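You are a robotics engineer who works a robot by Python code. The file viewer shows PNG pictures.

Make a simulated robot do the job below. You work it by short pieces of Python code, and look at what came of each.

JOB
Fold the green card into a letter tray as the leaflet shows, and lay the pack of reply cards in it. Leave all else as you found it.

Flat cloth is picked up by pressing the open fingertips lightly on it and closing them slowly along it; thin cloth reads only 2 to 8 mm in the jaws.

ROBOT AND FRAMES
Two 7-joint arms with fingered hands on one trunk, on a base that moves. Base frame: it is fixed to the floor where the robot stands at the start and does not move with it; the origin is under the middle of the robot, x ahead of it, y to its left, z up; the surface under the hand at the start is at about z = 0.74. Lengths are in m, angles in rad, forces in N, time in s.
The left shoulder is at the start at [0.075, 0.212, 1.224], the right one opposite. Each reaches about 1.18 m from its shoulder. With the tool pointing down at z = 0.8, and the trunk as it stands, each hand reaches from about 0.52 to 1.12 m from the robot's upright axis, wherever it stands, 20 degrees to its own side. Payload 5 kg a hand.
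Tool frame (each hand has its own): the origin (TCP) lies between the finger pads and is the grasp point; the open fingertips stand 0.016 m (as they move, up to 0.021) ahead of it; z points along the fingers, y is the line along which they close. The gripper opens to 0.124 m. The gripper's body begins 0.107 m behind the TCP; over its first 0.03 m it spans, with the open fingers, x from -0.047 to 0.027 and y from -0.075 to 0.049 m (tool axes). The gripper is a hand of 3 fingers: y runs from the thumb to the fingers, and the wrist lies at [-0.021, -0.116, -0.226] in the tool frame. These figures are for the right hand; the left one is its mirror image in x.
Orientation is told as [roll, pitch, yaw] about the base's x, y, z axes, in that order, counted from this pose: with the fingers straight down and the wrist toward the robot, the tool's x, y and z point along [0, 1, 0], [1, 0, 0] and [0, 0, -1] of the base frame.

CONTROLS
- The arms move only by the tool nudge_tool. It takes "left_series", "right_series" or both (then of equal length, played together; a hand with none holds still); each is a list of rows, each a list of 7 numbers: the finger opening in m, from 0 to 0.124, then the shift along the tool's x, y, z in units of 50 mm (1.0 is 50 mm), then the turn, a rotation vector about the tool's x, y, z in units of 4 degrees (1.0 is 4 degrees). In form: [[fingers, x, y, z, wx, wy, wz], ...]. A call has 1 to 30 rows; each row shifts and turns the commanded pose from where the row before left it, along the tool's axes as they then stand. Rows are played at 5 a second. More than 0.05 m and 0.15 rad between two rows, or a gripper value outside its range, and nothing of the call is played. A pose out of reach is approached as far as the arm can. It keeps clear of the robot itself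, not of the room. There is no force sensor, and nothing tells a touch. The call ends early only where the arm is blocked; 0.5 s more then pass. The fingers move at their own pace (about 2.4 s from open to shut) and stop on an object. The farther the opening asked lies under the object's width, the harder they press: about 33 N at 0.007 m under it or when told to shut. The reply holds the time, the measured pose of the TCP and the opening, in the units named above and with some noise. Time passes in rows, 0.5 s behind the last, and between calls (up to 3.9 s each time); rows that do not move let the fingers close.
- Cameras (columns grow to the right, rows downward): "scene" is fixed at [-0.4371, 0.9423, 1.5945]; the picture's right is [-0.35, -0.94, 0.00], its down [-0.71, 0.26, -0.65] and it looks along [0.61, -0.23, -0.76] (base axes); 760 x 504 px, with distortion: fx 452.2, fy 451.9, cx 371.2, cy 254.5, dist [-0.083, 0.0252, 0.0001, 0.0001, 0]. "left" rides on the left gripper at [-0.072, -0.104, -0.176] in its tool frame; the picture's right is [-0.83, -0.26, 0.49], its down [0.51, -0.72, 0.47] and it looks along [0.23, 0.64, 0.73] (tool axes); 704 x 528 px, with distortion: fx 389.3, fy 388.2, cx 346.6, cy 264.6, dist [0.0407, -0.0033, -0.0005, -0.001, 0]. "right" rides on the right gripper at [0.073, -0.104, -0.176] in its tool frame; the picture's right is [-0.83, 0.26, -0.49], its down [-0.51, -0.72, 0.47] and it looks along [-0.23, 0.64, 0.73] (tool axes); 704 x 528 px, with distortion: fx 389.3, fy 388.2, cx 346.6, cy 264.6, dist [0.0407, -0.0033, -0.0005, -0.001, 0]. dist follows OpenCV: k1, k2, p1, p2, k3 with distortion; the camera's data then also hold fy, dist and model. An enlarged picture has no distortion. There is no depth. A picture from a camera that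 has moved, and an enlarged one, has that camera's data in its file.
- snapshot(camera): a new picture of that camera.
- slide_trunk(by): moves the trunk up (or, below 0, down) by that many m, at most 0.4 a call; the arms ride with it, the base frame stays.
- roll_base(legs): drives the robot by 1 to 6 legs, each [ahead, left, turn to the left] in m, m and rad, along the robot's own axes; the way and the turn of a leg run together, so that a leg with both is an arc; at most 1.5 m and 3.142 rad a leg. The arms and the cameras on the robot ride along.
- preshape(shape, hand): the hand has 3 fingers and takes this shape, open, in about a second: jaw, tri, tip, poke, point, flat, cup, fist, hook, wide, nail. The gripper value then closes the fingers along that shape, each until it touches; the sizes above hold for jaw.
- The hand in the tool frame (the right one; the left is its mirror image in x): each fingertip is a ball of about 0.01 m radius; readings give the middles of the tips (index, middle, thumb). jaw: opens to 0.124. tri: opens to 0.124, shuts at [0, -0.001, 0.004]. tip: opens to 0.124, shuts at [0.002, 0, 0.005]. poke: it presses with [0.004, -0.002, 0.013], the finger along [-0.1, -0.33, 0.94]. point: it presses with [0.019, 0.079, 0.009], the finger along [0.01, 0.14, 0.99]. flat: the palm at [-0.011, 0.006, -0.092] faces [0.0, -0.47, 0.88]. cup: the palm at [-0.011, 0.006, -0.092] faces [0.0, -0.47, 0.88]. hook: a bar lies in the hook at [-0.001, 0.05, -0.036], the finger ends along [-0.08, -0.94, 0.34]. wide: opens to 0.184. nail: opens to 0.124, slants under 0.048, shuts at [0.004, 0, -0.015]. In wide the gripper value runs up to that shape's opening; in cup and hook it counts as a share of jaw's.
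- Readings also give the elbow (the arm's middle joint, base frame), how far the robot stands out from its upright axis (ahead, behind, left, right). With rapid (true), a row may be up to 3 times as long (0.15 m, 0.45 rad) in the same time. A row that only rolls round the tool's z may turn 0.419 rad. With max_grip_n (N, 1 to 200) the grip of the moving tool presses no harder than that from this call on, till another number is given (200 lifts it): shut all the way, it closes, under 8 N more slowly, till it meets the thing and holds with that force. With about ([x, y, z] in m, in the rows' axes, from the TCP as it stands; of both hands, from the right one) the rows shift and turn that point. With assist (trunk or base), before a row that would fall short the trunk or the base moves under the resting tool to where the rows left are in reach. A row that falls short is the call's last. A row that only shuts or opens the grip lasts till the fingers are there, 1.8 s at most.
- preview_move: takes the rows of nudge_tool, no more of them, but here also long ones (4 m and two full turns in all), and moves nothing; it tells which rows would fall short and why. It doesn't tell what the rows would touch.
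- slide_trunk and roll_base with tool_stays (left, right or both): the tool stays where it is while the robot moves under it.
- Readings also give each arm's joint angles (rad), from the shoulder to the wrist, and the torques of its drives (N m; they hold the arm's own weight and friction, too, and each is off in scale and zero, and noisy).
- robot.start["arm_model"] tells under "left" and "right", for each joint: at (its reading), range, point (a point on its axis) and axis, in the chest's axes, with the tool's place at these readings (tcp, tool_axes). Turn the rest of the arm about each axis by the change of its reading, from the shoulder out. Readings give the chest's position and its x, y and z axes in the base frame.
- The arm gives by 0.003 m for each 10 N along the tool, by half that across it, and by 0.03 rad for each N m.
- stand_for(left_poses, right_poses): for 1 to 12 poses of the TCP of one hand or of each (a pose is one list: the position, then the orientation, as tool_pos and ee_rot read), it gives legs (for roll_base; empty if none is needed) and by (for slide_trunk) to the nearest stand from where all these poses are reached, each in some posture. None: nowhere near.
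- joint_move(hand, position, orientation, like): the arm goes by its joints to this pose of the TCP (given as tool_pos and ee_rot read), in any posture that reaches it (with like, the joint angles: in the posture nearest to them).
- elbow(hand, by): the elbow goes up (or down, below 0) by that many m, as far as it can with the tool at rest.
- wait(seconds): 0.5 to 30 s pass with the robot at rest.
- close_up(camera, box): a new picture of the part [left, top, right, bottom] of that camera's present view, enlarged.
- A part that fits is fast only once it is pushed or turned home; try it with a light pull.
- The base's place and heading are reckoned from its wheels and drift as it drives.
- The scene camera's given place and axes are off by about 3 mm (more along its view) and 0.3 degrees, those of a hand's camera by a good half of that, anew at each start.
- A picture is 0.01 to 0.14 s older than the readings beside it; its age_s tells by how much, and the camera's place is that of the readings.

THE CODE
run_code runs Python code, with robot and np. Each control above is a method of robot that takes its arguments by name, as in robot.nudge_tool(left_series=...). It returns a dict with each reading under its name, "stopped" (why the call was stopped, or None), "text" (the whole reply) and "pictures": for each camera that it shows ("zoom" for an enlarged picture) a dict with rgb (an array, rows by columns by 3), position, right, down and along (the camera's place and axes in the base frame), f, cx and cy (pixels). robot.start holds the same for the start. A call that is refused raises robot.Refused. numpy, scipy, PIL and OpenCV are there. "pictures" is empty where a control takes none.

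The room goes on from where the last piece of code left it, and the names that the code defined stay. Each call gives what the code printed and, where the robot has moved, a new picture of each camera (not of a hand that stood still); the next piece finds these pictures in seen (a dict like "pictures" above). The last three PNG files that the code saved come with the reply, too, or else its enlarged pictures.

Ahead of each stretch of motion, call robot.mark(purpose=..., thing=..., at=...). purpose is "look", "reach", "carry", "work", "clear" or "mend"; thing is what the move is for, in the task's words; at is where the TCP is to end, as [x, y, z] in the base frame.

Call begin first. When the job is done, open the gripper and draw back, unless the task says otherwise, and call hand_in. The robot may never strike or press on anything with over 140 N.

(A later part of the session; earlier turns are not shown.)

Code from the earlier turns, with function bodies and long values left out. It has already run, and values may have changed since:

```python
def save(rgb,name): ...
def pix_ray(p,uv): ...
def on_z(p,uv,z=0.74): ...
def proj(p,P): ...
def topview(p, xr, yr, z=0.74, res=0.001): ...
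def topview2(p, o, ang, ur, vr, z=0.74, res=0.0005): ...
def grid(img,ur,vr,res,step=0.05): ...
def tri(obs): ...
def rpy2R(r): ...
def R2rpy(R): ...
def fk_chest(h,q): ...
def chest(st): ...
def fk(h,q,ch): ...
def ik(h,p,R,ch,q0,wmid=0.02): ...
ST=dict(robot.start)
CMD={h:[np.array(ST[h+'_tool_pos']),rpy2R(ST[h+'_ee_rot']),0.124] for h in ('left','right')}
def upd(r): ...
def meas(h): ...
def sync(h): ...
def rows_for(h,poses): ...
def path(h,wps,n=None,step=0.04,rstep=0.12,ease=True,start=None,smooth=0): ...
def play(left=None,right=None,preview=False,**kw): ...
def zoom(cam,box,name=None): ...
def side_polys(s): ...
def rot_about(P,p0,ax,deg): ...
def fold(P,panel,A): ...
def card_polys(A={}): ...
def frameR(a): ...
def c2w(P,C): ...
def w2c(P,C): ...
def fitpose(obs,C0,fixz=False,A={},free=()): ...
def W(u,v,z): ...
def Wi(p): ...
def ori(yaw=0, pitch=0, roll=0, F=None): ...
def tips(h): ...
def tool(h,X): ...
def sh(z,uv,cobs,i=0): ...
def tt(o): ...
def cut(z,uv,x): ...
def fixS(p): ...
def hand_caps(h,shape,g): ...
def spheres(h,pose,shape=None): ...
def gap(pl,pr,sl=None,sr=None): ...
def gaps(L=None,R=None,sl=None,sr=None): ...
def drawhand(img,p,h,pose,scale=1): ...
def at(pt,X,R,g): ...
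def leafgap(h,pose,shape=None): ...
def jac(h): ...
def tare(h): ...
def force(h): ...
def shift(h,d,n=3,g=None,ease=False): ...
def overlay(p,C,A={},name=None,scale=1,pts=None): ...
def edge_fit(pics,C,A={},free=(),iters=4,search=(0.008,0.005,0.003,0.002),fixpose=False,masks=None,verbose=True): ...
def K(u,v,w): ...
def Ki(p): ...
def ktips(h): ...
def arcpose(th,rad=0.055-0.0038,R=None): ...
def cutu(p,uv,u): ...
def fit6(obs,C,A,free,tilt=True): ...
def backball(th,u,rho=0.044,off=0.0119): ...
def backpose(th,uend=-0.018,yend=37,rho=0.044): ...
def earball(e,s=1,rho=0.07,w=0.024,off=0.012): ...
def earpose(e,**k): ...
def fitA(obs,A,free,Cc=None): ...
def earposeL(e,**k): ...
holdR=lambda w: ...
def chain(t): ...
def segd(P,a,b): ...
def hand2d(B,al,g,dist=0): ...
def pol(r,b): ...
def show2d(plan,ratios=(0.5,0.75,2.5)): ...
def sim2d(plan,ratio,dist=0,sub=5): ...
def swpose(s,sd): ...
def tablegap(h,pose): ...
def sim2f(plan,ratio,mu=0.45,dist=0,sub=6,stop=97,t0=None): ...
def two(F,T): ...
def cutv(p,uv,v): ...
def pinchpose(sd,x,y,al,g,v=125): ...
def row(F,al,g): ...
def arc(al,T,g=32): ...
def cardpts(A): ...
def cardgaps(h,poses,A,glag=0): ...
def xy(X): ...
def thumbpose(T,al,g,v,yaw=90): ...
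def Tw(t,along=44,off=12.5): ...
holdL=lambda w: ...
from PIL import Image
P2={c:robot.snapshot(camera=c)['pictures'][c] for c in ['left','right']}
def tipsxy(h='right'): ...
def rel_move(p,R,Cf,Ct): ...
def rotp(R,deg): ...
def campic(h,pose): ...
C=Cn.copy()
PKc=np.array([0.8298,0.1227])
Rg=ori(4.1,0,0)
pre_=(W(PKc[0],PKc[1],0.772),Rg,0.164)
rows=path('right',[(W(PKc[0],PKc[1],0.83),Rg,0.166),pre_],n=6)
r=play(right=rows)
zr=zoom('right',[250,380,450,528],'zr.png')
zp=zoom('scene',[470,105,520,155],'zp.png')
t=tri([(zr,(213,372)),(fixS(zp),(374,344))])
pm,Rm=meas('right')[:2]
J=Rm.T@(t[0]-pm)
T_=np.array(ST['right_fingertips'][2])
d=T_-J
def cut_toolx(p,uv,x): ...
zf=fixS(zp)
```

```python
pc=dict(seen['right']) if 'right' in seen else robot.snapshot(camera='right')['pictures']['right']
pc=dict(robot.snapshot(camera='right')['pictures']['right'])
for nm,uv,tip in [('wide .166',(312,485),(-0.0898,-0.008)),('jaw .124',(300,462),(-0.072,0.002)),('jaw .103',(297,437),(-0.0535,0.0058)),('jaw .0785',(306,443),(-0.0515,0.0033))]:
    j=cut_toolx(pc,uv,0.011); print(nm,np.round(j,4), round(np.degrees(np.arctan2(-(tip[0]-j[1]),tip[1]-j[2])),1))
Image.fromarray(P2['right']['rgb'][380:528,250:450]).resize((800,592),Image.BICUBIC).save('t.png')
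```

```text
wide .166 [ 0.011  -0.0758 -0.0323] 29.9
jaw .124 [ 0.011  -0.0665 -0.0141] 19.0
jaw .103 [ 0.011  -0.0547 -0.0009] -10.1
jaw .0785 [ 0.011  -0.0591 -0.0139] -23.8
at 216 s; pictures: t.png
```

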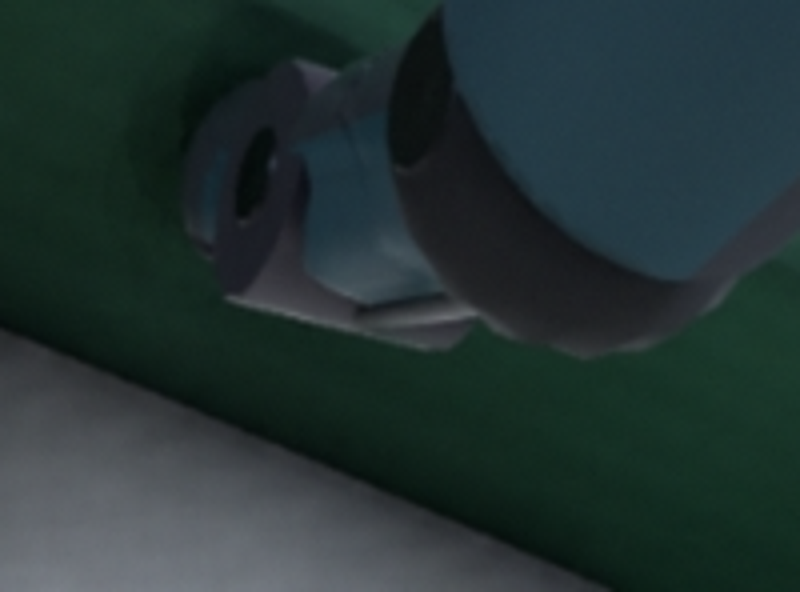

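```python
zq=zoom('right',[150,150,450,420],'zq.png')
pc=robot.snapshot(camera='right')['pictures']['right']
ld=[(222,228),(205,275),(195,310),(194,335),(199,358),(209,377)]
print(np.round(Wi(np.array([on_z(pc,uv,0.7425) for uv in ld]).reshape(-1,3)),4))
for yw_ in (-85.9,94.1):
    Rg2=ori(yw_,0,0)
    rows=path('right',[(W(PKc[0],PKc[1],0.80),ori(4.1+(yw_-4.1)*0.15,0,0),0.15),(W(PKc[0],PKc[1],0.80),ori(4.1+(yw_-4.1)*0.85,0,0),0.126),(W(PKc[0],PKc[1],0.785),Rg2,0.124),(W(PKc[0],PKc[1],0.759),Rg2,0.124)],n=18)
    print(yw_, play(right=rows,preview=True))
print(ST['right_joint angles'], robot.start['arm_model']['right'] if False else '')
```

```text
[[0.7357 0.1618 0.7425]
 [0.7455 0.1281 0.7425]
 [0.7529 0.1073 0.7425]
 [0.7602 0.0954 0.7425]
 [0.7689 0.0866 0.7425]
 [0.7783 0.0811 0.7425]]
-85.9 every row is in reach
right fingertips at the last pose, as now bent (base frame): [[0.627, 0.16, 0.769], [0.61, 0.143, 0.769], [0.509, 0.295, 0.768]]
94.1 right hand would fall short: row 11, 12, 13, 14, 15, 16, 17 (row 11: the arm is stretched; short by 0.001 m and 0.105 rad; the last pose is in reach with the trunk moved by -0.25 m; with assist the robot looks for a place from which the rows are in reach)
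right fingertips at the last pose, as now bent (base frame): [[0.504, 0.289, 0.769], [0.521, 0.306, 0.769], [0.622, 0.154, 0.768]]
[1.166, 1.251, -0.819, 1.068, 1.695, -0.752, -0.483]
at 216 s; pictures: scene, zq.png
```

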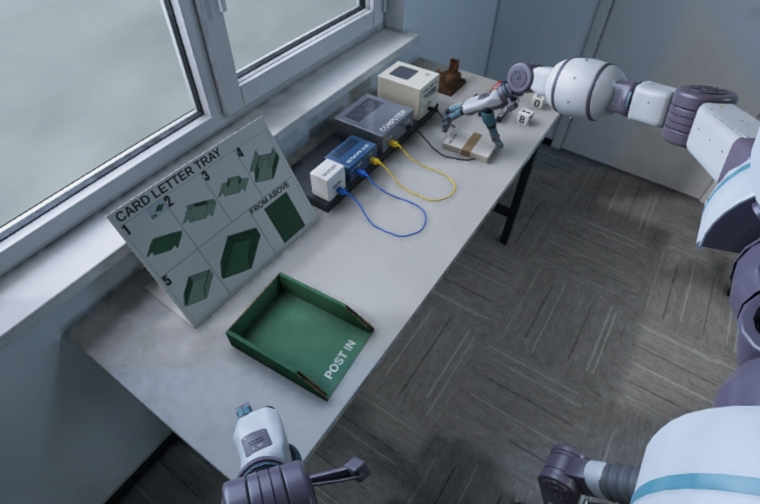

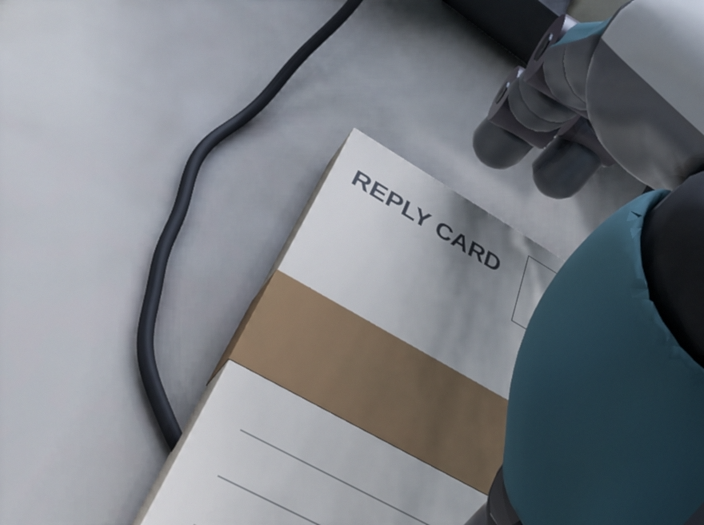

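```python
Rg2=ori(-85.9,0,0)
N=12; rows=[]
for i in range(1,N+1):
    f=i/N; e=f  # even turn, 0.131 rad a row
    z=0.772+0.02*np.sin(np.pi*min(f*1.0,1))**0.6+0.006*f
    rows.append((W(PKc[0],PKc[1],z),ori(4.1-90*e,0,0),float(np.interp(f,[0,0.1,0.75,1],[0.164,0.16,0.120,0.120]))))
print([round(q[0][2],3) for q in rows])
pv=play(right=rows,preview=True); print(pv)
if 'every row is in reach' in pv:
    robot.mark(purpose='reach', thing='pack of reply cards', at=[float(x) for x in W(PKc[0],PKc[1],0.759)])
    r=play(right=rows); print(r['stopped'], ST['right_fingertips'], np.round(tips('right'),4), ST['right_joint angles'])
    zp=zoom('scene',[425,100,535,173],'zp.png')
```

```text
[np.float64(0.781), np.float64(0.786), np.float64(0.79), np.float64(0.792), np.float64(0.794), np.float64(0.795), np.float64(0.795), np.float64(0.794), np.float64(0.793), np.float64(0.79), np.float64(0.786), np.float64(0.778)]
every row is in reach
right fingertips at the last pose, as now bent (base frame): [[0.627, 0.16, 0.788], [0.61, 0.143, 0.788], [0.509, 0.295, 0.787]]
right pos [0.5652 0.2242 0.7793] err mm [-0.  -0.3  1.3] rot err [-0.12  0.05  0.1 ] g 0.1177 elbow [0.1027, 0.0744, 1.0793]
None [[0.0078, 0.0642, 0.0065], [-0.0165, 0.0705, 0.0049], [0.0, -0.0698, 0.0034]] [[0.8935 0.135  0.7728]
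 [0.9015 0.1112 0.7745]
 [0.7604 0.1174 0.7758]] [1.306, 1.127, -0.915, 1.225, 0.648, -1.422, 1.621]
at 219 s; pictures: scene, right, zp.png
```

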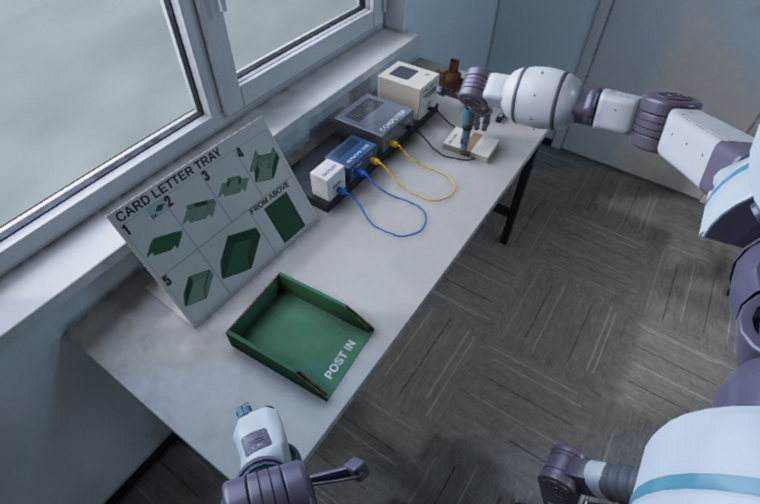

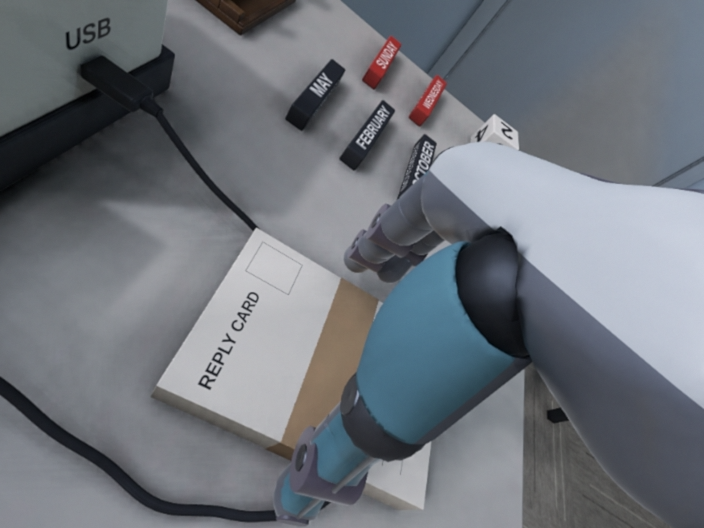

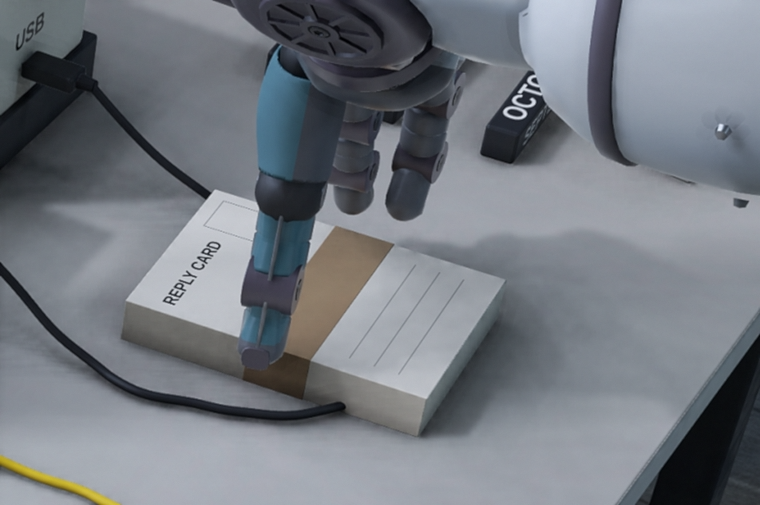

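```python
zr=zoom('right',[120,200,460,528],'zr.png')
pc=seen['right']
Y=np.array([on_z(pc,uv,0.760) for uv in [(257,228),(156,388),(424,508)]]).reshape(3,3); print(np.round(Wi(Y),4))
pm,Rm=meas('right')[:2]; print(np.round((Y-pm)@Rm,4))
```

```text
[[0.8792 0.1991 0.76  ]
 [0.771  0.1914 0.76  ]
 [0.7836 0.0403 0.76  ]]
[[ 0.0728  0.0546  0.0192]
 [ 0.073  -0.0539  0.0191]
 [-0.0785 -0.0523  0.0194]]
at 219 s; pictures: zr.png
```

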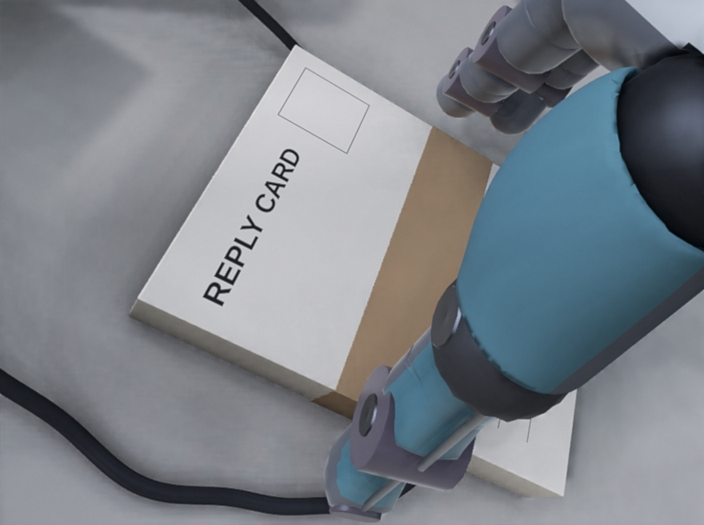

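```python
zpf=fixS(zp)
for z in (0.760,0.762,0.764):
    Y=np.array([on_z(zr,uv,z) for uv in [(295,46),(139,298),(564,494)]]).reshape(3,3); print(z,np.round((Y-pm)@Rm,4).tolist(), np.linalg.norm(Y[0]-Y[1]))
print(np.round((on_z(zr,(129,315),0.74).reshape(3)-pm)@Rm,4))
for a,b in [((295,46),(215,190)),((139,298),(127,302)),((129,315),(122,338))]:
    t=tri([(zr,a),(zpf,b)]); print(np.round(Wi(t[0]),4),t[1])
Image.fromarray(zr['rgb'][400:525,460:620]).resize((800,625),Image.BICUBIC).save('t.png')
```

```text
0.76 [[0.0731, 0.054, 0.0192], [0.0731, -0.0526, 0.0191], [-0.0783, -0.0524, 0.0194]] 0.10658663020038167
0.762 [[0.0731, 0.0523, 0.0172], [0.0731, -0.0532, 0.0171], [-0.0768, -0.053, 0.0174]] 0.10549790057627156
0.764 [[0.0731, 0.0507, 0.0152], [0.0731, -0.0537, 0.0151], [-0.0752, -0.0535, 0.0154]] 0.10440917095216148
[ 0.0732 -0.0529  0.0391]
[0.8771 0.1998 0.7608] [0.0008, 0.0008]
[0.7719 0.1918 0.7604] [0.0003, 0.0003]
[0.7718 0.1918 0.7403] [0.0002, 0.0002]
at 219 s; pictures: t.png
```

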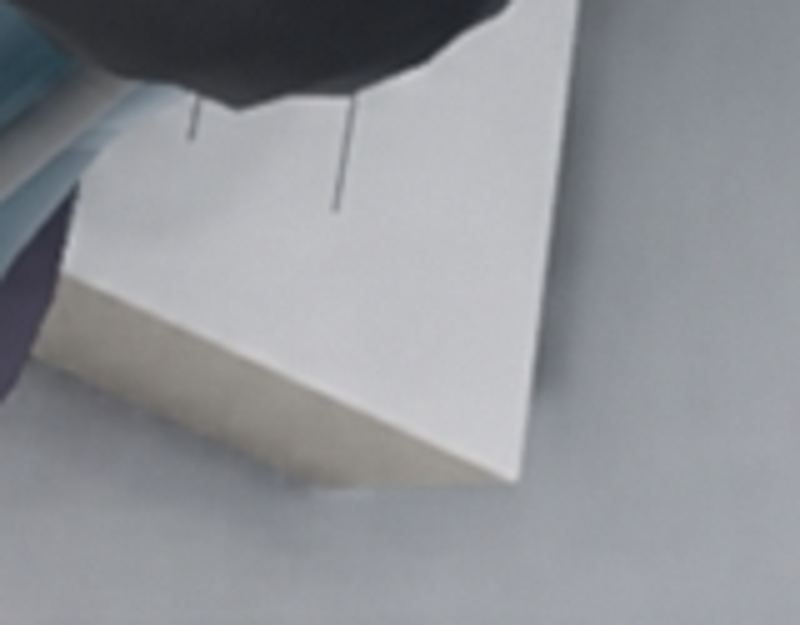

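```python
pg=W(PKc[0],PKc[1],0.758)+Rg2@np.array([-0.0005,0.001,0])
rows=[(pg+np.array([0,0,0.015]),Rg2,0.124),(pg+np.array([0,0,0.008]),Rg2,0.124),(pg+np.array([0,0,0.003]),Rg2,0.124),(pg,Rg2,0.124)]
r=play(right=rows); print(r['stopped'], ST['right_fingertips'], np.round(tips('right'),4))
r=play(right=[(pg,Rg2,0.0)]); print(r['stopped'], ST['right_fingertips'], np.round(tips('right'),4))
zp=zoom('scene',[425,100,535,173],'zp.png')
```

```text
right pos [0.5652 0.2232 0.7591] err mm [-0.3 -0.2  1.1] rot err [-0.13 -0.03  0.04] g 0.1197 elbow [0.104, 0.0818, 1.0683]
None [[0.0085, 0.0717, 0.004], [-0.0159, 0.0712, 0.0045], [-0.0002, -0.073, 0.0019]] [[0.9017 0.1356 0.7552]
 [0.903  0.1112 0.7548]
 [0.758  0.1165 0.7571]]
right pos [0.5652 0.2234 0.7591] err mm [-0.3  0.   1.1] rot err [-0.21 -0.1   0.04] g 0.1062 elbow [0.104, 0.0818, 1.0683]
None [[0.0077, 0.057, 0.0054], [-0.0158, 0.0573, 0.0048], [0.0001, -0.0638, 0.0045]] [[0.887  0.1339 0.7539]
 [0.889  0.1104 0.7545]
 [0.767  0.1176 0.7543]]
at 222 s; pictures: scene, right, zp.png
```

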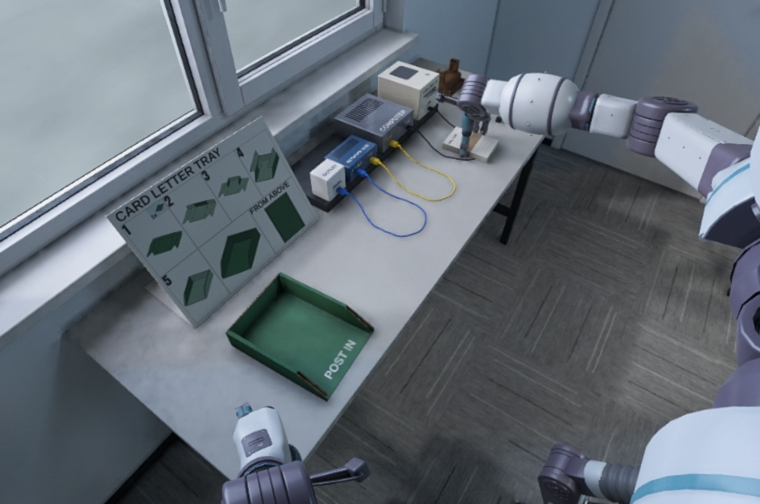

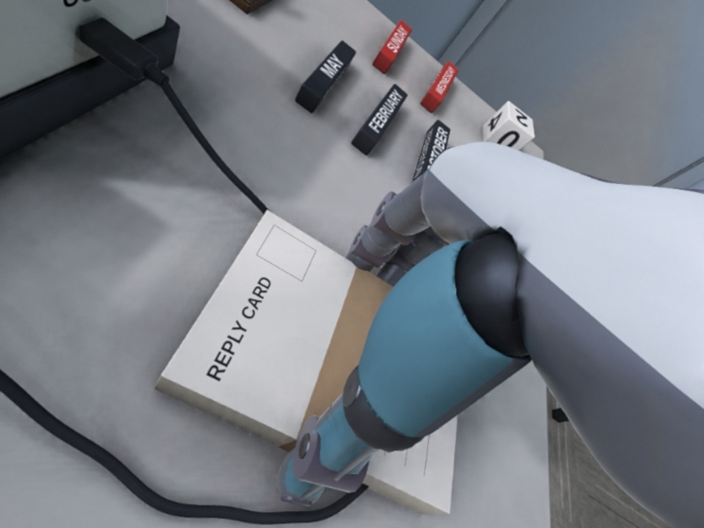

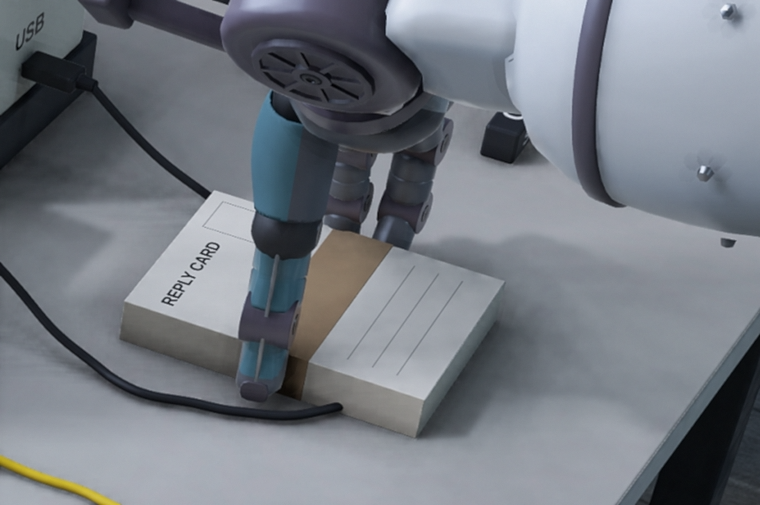

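```python
rows=[(pg+np.array([0,0,d]),Rg2,0.0) for d in (0.004,0.012,0.022,0.032,0.04)]
robot.mark(purpose='carry', thing='pack of reply cards', at=[float(x) for x in K(0,0.128,0.019)])
r=play(right=rows); print(r['stopped'], ST['right_fingertips'])
zp=zoom('scene',[415,100,535,180],'zp.png')
zr=zoom('right',[120,180,480,528],'zr.png')
```

```text
right pos [0.566  0.2244 0.7985] err mm [0.5 1.  0.5] rot err [-0.18 -0.14  0.04] g 0.1056 elbow [0.1024, 0.071, 1.0915]
None [[0.0077, 0.057, 0.0054], [-0.0158, 0.0573, 0.0048], [0.0004, -0.0634, 0.0048]]
at 223 s; pictures: scene, right, zp.png, zr.png
```

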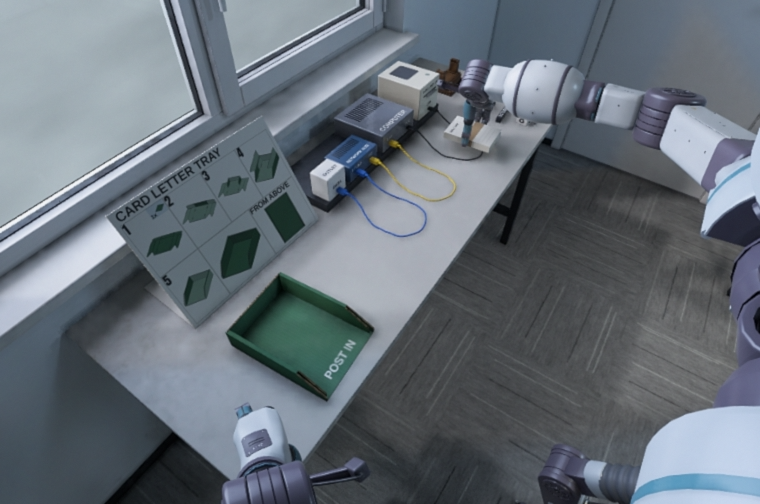

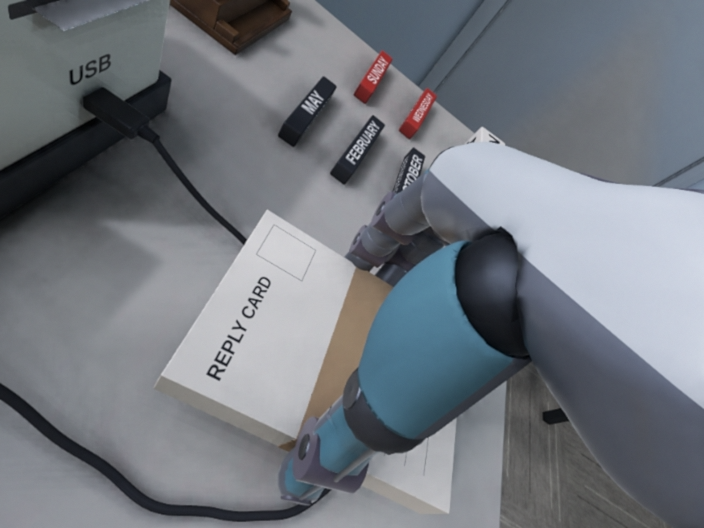

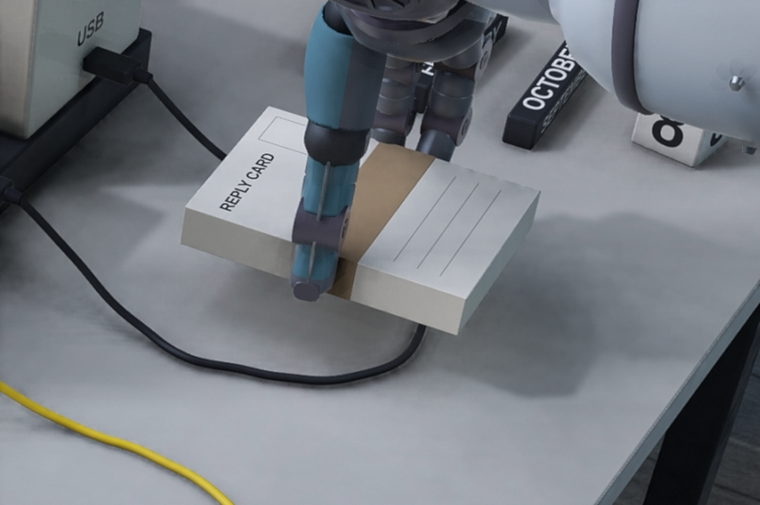

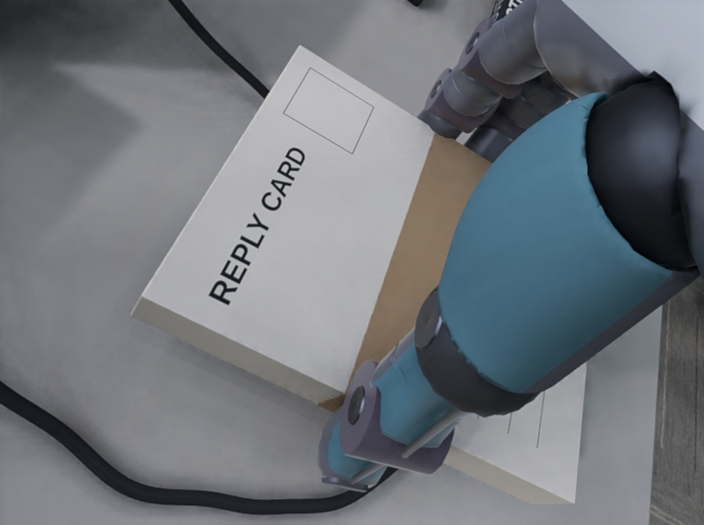

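```python
pm,Rm=meas('right')[:2]
def cut_toolz(p,uv,z):
    o=Rm.T@(np.array(p['position'])-pm); dd=Rm.T@np.array(pix_ray(p,uv)).reshape(-1,3)[0]; s=(z-o[2])/dd[2]; return o+s*dd
for z in (-0.001,-0.003):
    Yt=np.array([cut_toolz(zr,uv,z) for uv in [(302,45),(141,296),(575,502)]]); print(np.round(Yt,4).tolist(), np.linalg.norm(Yt[0]-Yt[1]),np.linalg.norm(Yt[2]-Yt[1]))
pk_t=np.array([-0.001,-0.003,0.018])   # middle of the pack's underside, tool frame
Rt_=ori(0,0,0,F=C)
hovT=at(pk_t,K(0,0.128,0.075),Rt_,0.0); print(Wi(hovT[0]))
car=path('right',[(W(0.79,0.12,0.838),ori(-80,0,0),0.0),(W(0.45,0.11,0.865),ori(-42,0,0),0.0),(W(0.10,0.115,0.852),ori(0,0,0),0.0),hovT],n=27,ease=True,smooth=2)
print([round(float(np.linalg.norm(a[0]-b[0])),3) for a,b in zip([CMD['right']]+car[:-1],car)])
print([tuple(np.round(Wi(q[0]),3)[[0,2]]) for q in car[-9:]])
print(min(gap(CMD['left'],q,None,'jaw') for q in car))
pv=play(right=car,preview=True); print(pv)
```

```text
[[0.073, 0.0551, -0.001], [0.0744, -0.0536, -0.001], [-0.0781, -0.0542, -0.001]] 0.10869580776798969 0.15248898772166244
[[0.073, 0.0533, -0.003], [0.0744, -0.0542, -0.003], [-0.0764, -0.0548, -0.003]] 0.10746005126969557 0.1507553490343493
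[-0.0065  0.1204  0.836 ]
[0.005, 0.016, 0.026, 0.033, 0.036, 0.036, 0.036, 0.036, 0.036, 0.036, 0.036, 0.036, 0.036, 0.036, 0.036, 0.036, 0.036, 0.036, 0.036, 0.036, 0.036, 0.036, 0.036, 0.035, 0.026, 0.016, 0.005]
[(np.float64(0.22), np.float64(0.856)), (np.float64(0.183), np.float64(0.855)), (np.float64(0.147), np.float64(0.854)), (np.float64(0.11), np.float64(0.852)), (np.float64(0.074), np.float64(0.848)), (np.float64(0.04), np.float64(0.843)), (np.float64(0.014), np.float64(0.839)), (np.float64(-0.001), np.float64(0.837)), (np.float64(-0.007), np.float64(0.836))]
0.10923926956713595
every row is in reach
right fingertips at the last pose, as now bent (base frame): [[0.129, 0.954, 0.83], [0.144, 0.936, 0.831], [0.041, 0.873, 0.831]]
at 223 s; pictures: scene
```

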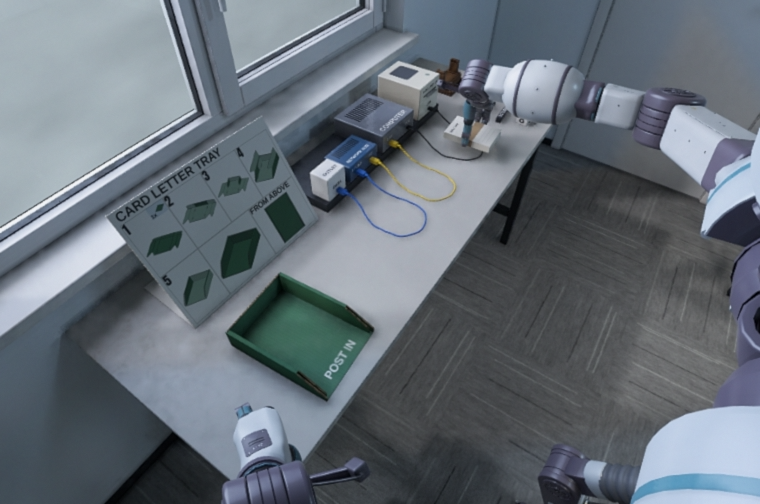

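```python
r=play(right=car); print(r['stopped'], ST['right_fingertips'])
zl=zoom('left',[300,0,630,248],'zl.png')
zs=zoom('scene',[210,255,390,410],'zs.png')
```

```text
right pos [0.0907 0.9105 0.8353] err mm [ 0.6 -2.2 -0.7] rot err [-0.17 -0.06  0.04] g 0.104 elbow [0.1236, 0.399, 0.9898]
None [[0.0083, 0.0558, 0.0047], [-0.0163, 0.0559, 0.0046], [-0.0003, -0.0642, 0.0034]]
at 229 s; pictures: scene, right, zl.png, zs.png
```

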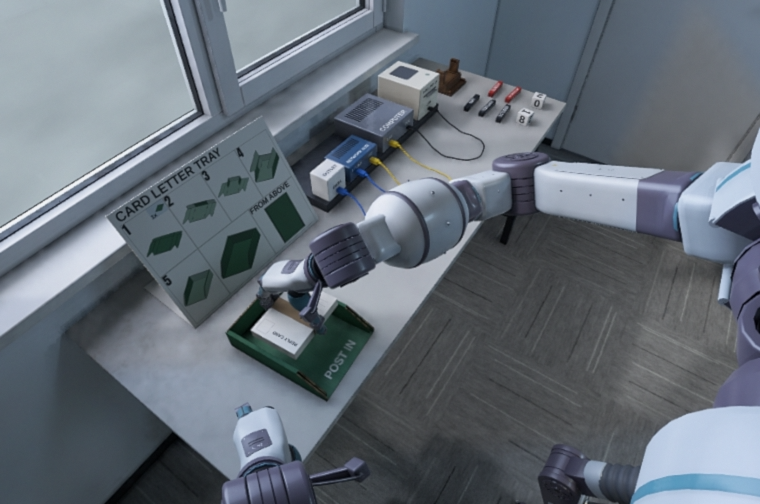

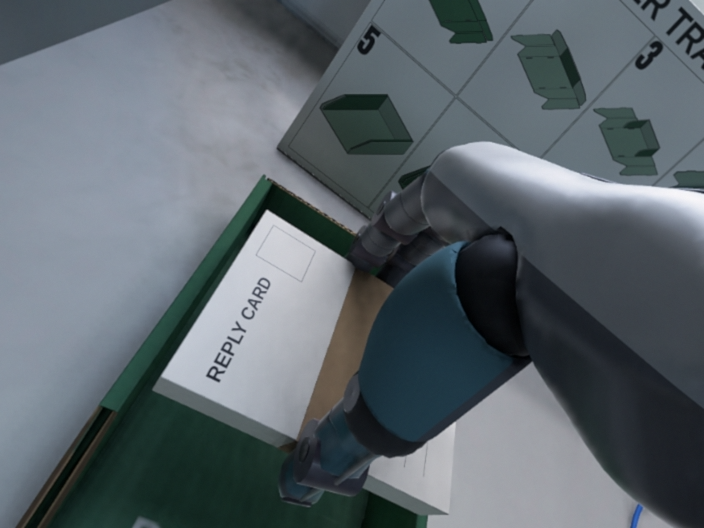

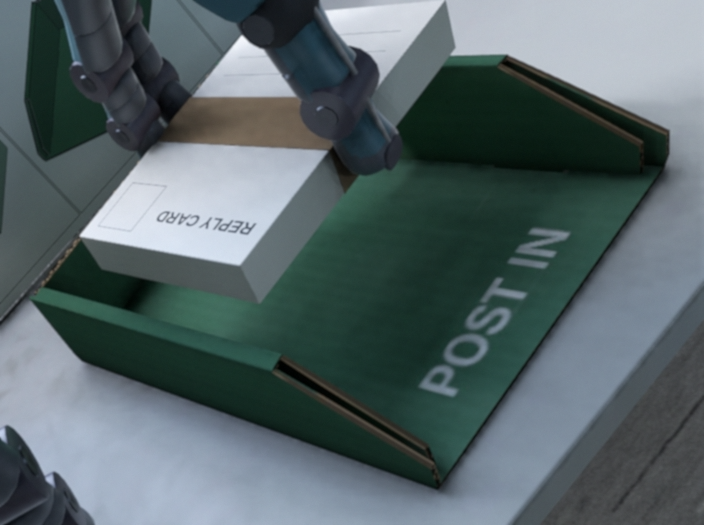

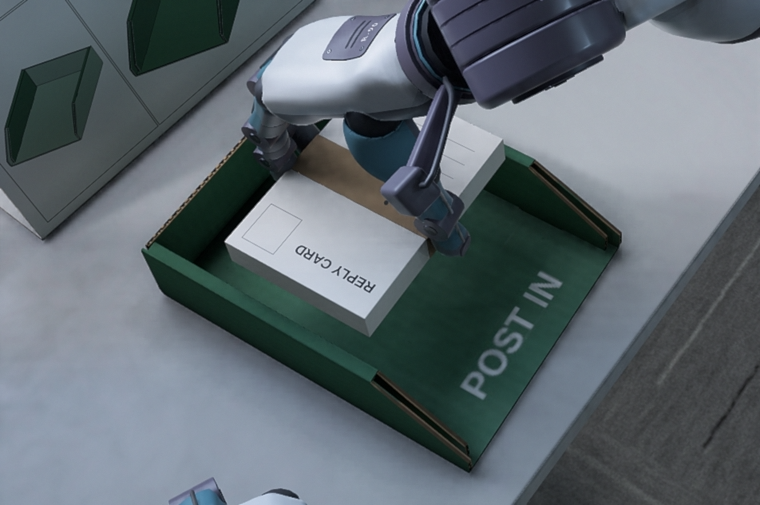

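```python
zsf=fixS(zs); pc=seen['right']
pts={'pack FL top':[(zl,(241,266)),(zsf,(365,320)),(pc,(162,378))],'pack FL bot':[(zl,(259,303)),(zsf,(369,337)),(pc,(153,390))],
'pack BL top':[(zl,(81,236)),(zsf,(225,241)),(pc,(267,210))],'pack FR top':[(zl,(444,1)),(zsf,(503,139)),(pc,(449,513))],'pack FR bot':[(zl,(455,46)),(zsf,(506,157))],
'wall L in':[(zl,(281,356)),(zsf,(379,370)),(pc,(117,411))],'wall R in':[(zl,(500,66)),(zsf,(529,166))],'wall L out':[(zl,(272,371)),(zsf,(371,381)),(pc,(101,405))],'wall R out':[(zl,(507,56)),(zsf,(535,159))],
'back L out':[(zl,(31,297)),(zsf,(141,250)),(pc,(263,175))]}
for k,o in pts.items():
    t=tri(o); t2=tri(o[:2]); print(k,np.round(Ki(t[0])*1000,1),t[1],np.round(Ki(t2[0])*1000,1))
```

```text
pack FL top [-74.1  74.9  96.5] [0.0009, 0.0004, 0.001] [-74.2  75.5  96.3]
pack FL bot [-74.6  74.7  76.3] [0.0009, 0.0006, 0.0011] [-74.3  75.9  75.4]
pack BL top [-73.4 180.5  94.7] [0.0004, 0.0009, 0.0006] [-72.5 181.7  93.5]
pack FR top [73.4 75.5 95.4] [0.0017, 0.0007, 0.0011] [74.5 77.  93.8]
pack FR bot [75.4 76.7 72.6] [0.0011, 0.0011] [75.4 76.7 72.6]
wall L in [-82.7  65.7  56. ] [0.0014, 0.0011, 0.0006] [-82.   67.   54.4]
wall R in [89.1 67.9 51.4] [0.0004, 0.0004] [89.1 67.9 51.4]
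wall L out [-90.   65.9  54.6] [0.0012, 0.0009, 0.0009] [-89.4  67.3  53. ]
wall R out [95.7 67.8 51.2] [0.0008, 0.0008] [95.7 67.8 51.2]
back L out [-89.4 245.2  53.9] [0.0005, 0.0009, 0.0009] [-88.4 247.   52.5]
at 229 s; pictures: none, as the robot has not moved
```

```python
p0_,R0_,_=CMD['right']
du=frameR(C[3])[:,0]
pd_=p0_+du*0.001+np.array([0,0,-0.0742])
hs=[0.069,0.057,0.043,0.029,0.017,0.008,0.003,0.0]
rows=[(pd_+np.array([0,0,h_]),R0_,0.0) for h_ in hs]
tare('right')
r=play(right=rows); print(r['stopped'], force('right'), ST['right_fingertips'])
zl=zoom('left',[300,0,630,248],'zl.png')
zs=zoom('scene',[210,255,390,410],'zs.png')
```

```text
right pos [0.0904 0.9118 0.7618] err mm [-0.3 -0.1  0. ] rot err [-0.1  -0.15  0.04] g 0.1038 elbow [0.1052, 0.3907, 0.9625]
None [-0.1 -1.7 -1.5] [[0.0083, 0.0558, 0.0047], [-0.0163, 0.0559, 0.0046], [-0.0003, -0.0642, 0.0034]]
at 231 s; pictures: scene, right, zl.png, zs.png
```

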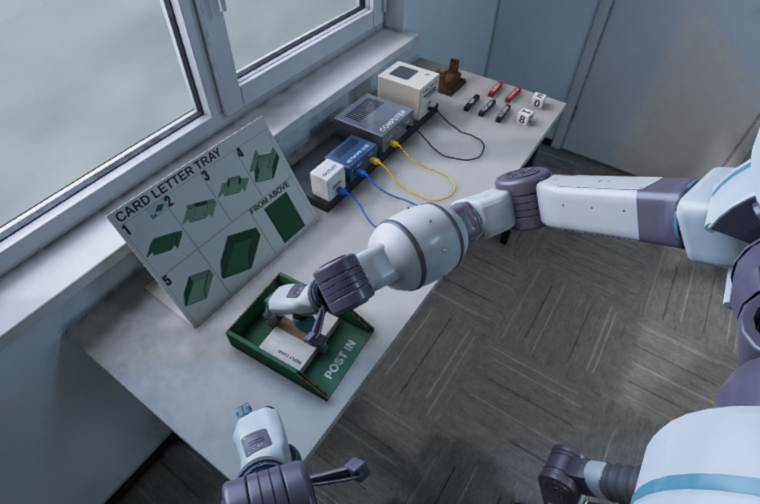

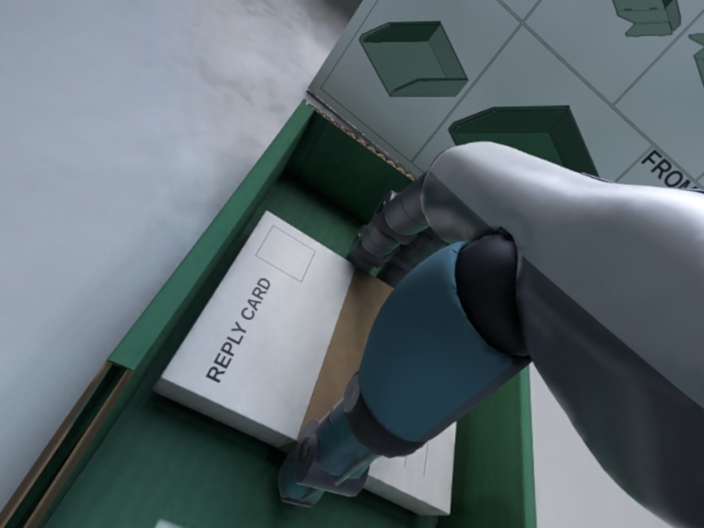

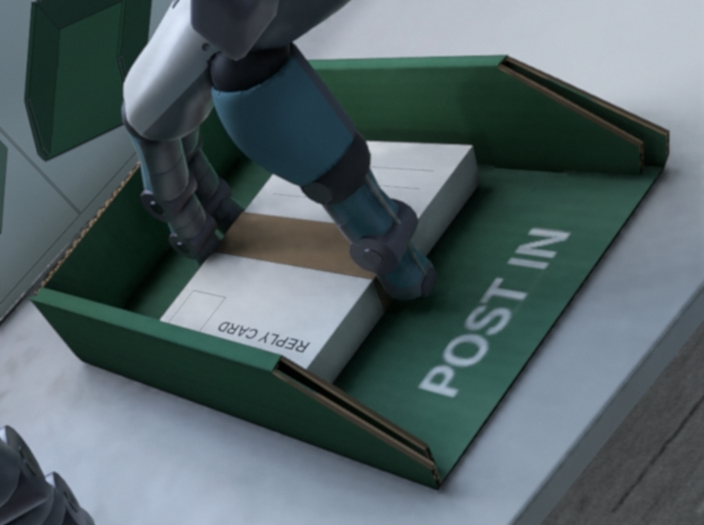

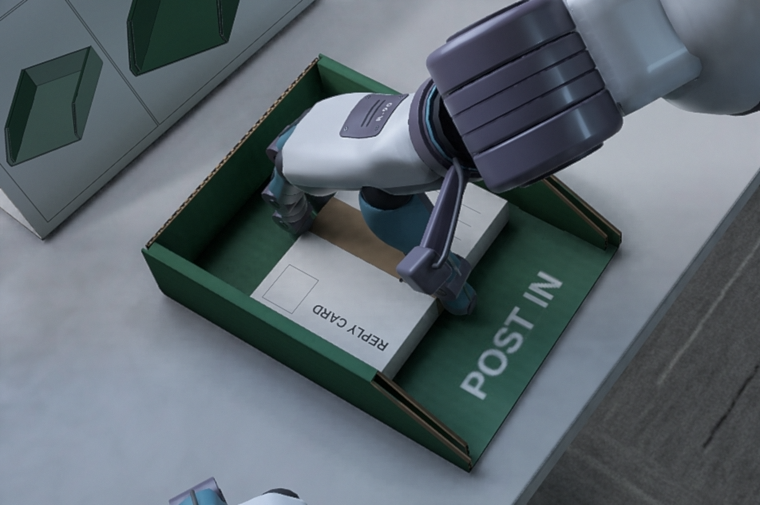

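```python
p0_,R0_,_=CMD['right']
end=(W(0.20,-0.06,0.93),ori(10,0,0),0.124)
out=[(p0_+np.array([0,0,h_]),R0_,0.124) for h_ in (0.008,0.028,0.058,0.088)]
out+=path('right',[(W(0.03,0.09,0.885),R0_,0.124),end],n=9,start=out[-1],ease=False)
pv=play(right=[(p0_,R0_,0.124)]+out,preview=True); print(pv, min(gap(CMD['left'],q,None,'jaw') for q in out))
if 'every row is in reach' in pv:
    robot.mark(purpose='clear', thing='pack of reply cards in the letter tray', at=[float(x) for x in end[0]])
    r=play(right=[(p0_,R0_,0.124)]); print(ST['right_fingertips'])
    if ST['right_grip_width']>0.115:
        r=play(right=out); print(r['stopped'])
zl=zoom('left',[300,0,630,248],'zl.png')
zs=zoom('scene',[210,255,390,410],'zs.png')
```

```text
every row is in reach
right fingertips at the last pose, as now bent (base frame): [[0.093, 0.685, 0.925], [0.109, 0.668, 0.925], [0.013, 0.595, 0.927]] 0.09832111345392155
right pos [0.0907 0.9111 0.7608] err mm [ 0.  -0.8 -1. ] rot err [-0.17 -0.06  0.04] g 0.1264 elbow [0.1063, 0.3912, 0.9607]
[[0.0089, 0.0709, 0.0049], [-0.0168, 0.0716, 0.0045], [-0.0004, -0.0729, 0.0027]]
right pos [0.0565 0.6386 0.9309] err mm [-1.7 -1.7  0.9] rot err [0.   0.16 0.11] g 0.1258 elbow [0.1253, 0.1301, 1.0686]
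None
at 236 s; pictures: scene, right, zl.png, zs.png
```

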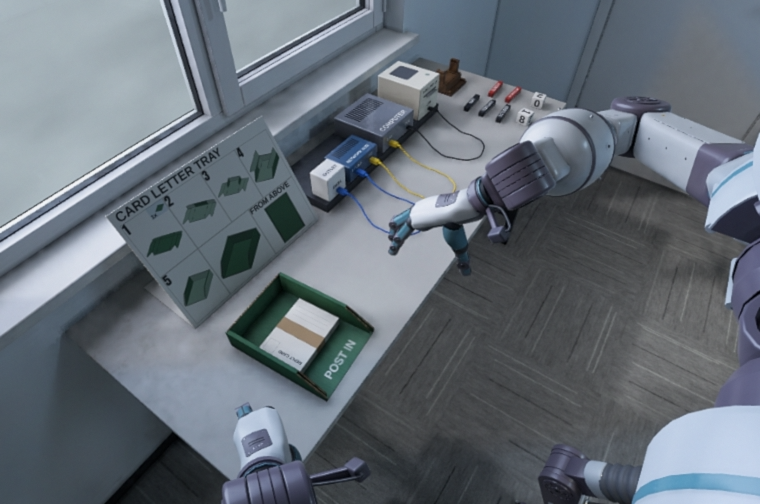

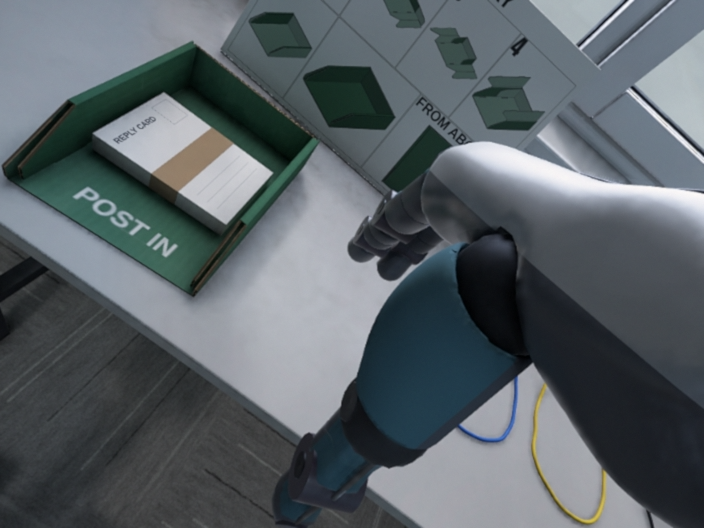

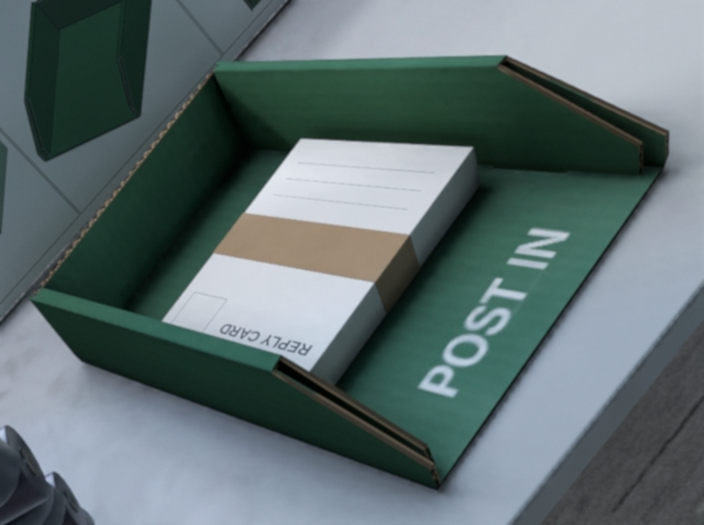

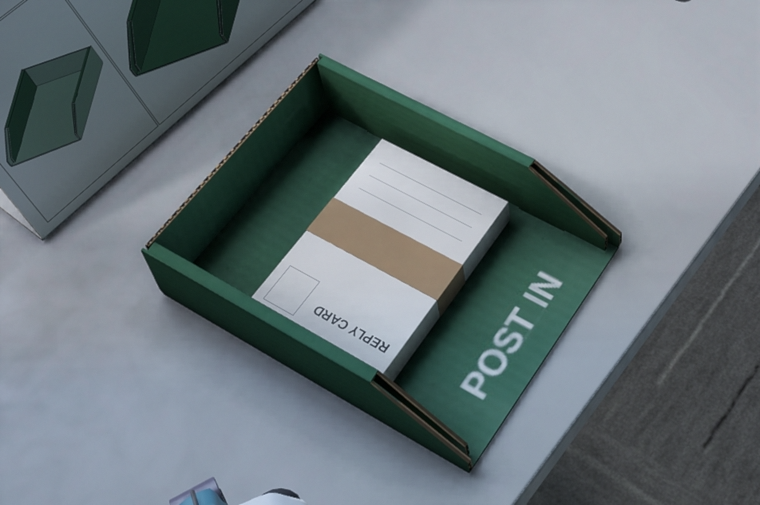

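```python
zr=zoom('right',[0,20,400,320],'zr.png')
zq=zoom('scene',[100,110,330,335],'zq.png')
now=robot.snapshot(camera='scene')['pictures']['scene']['rgb']; st0=robot.start['pictures']['scene']['rgb']
Image.fromarray(np.vstack([st0[30:340,90:600],now[30:340,90:600]])).resize((1020,1240),Image.BICUBIC).save('cmp.png')
```

```text
at 236 s; pictures: zr.png, zq.png, cmp.png
```

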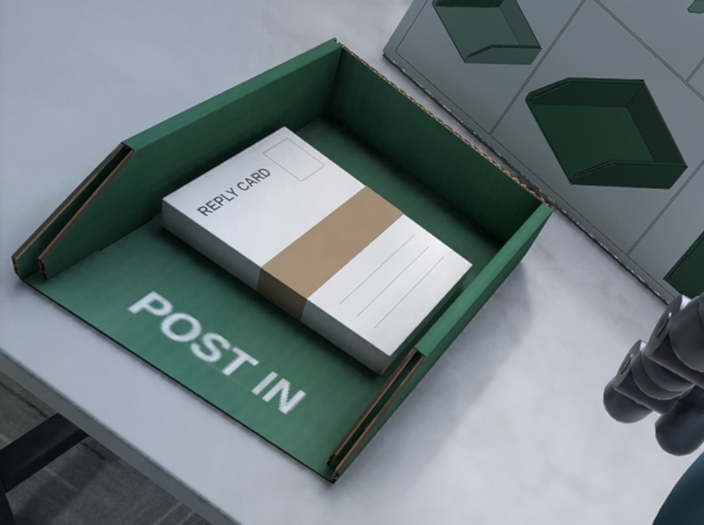

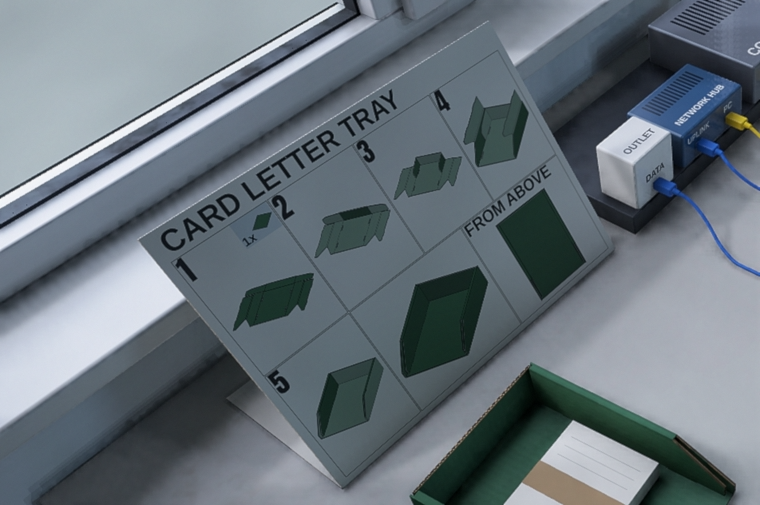

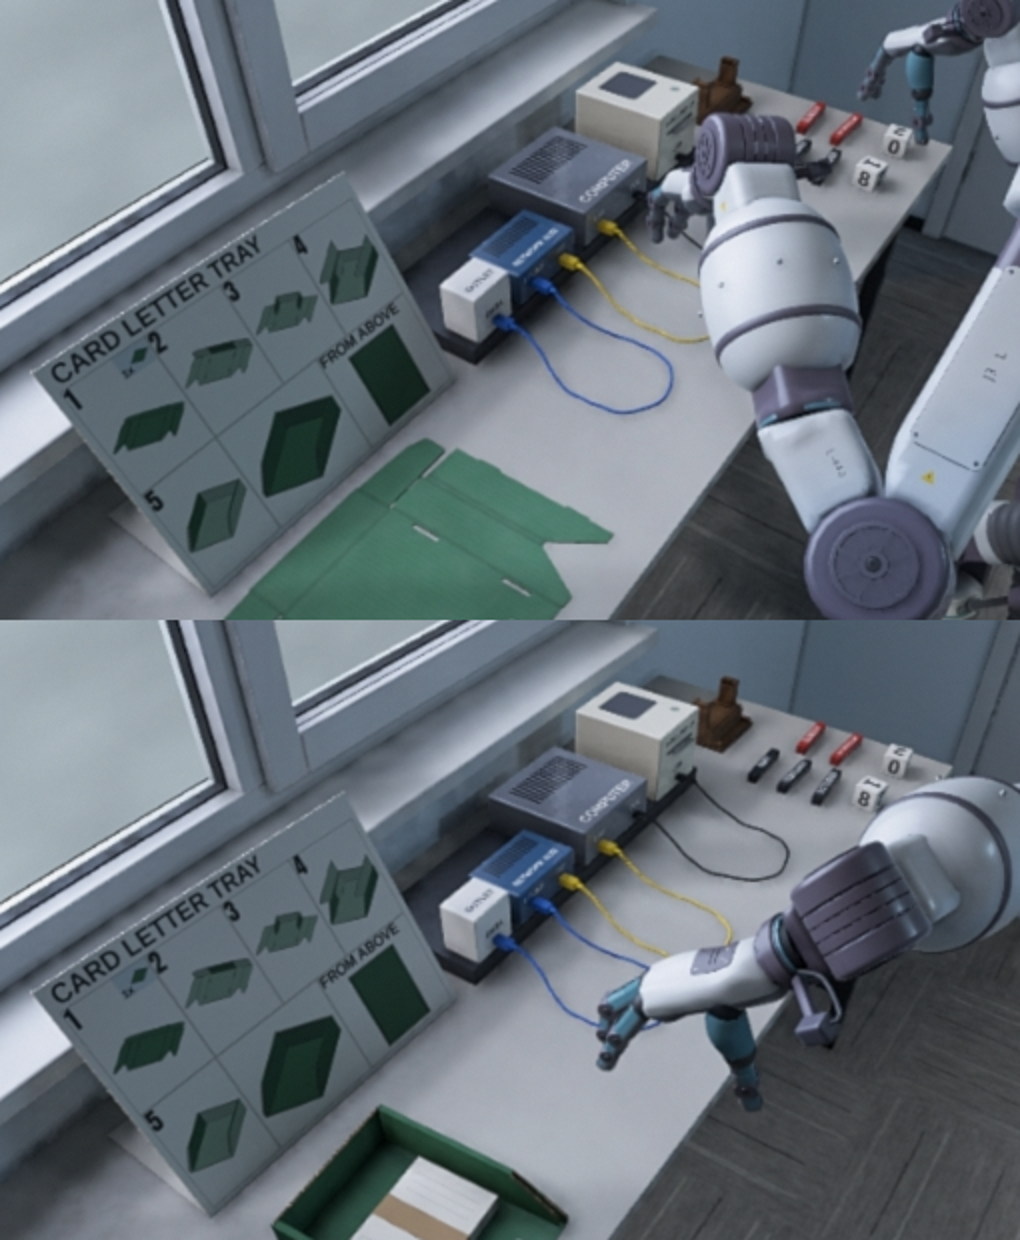

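Request:
hand_in()

```text
Handed in.
```

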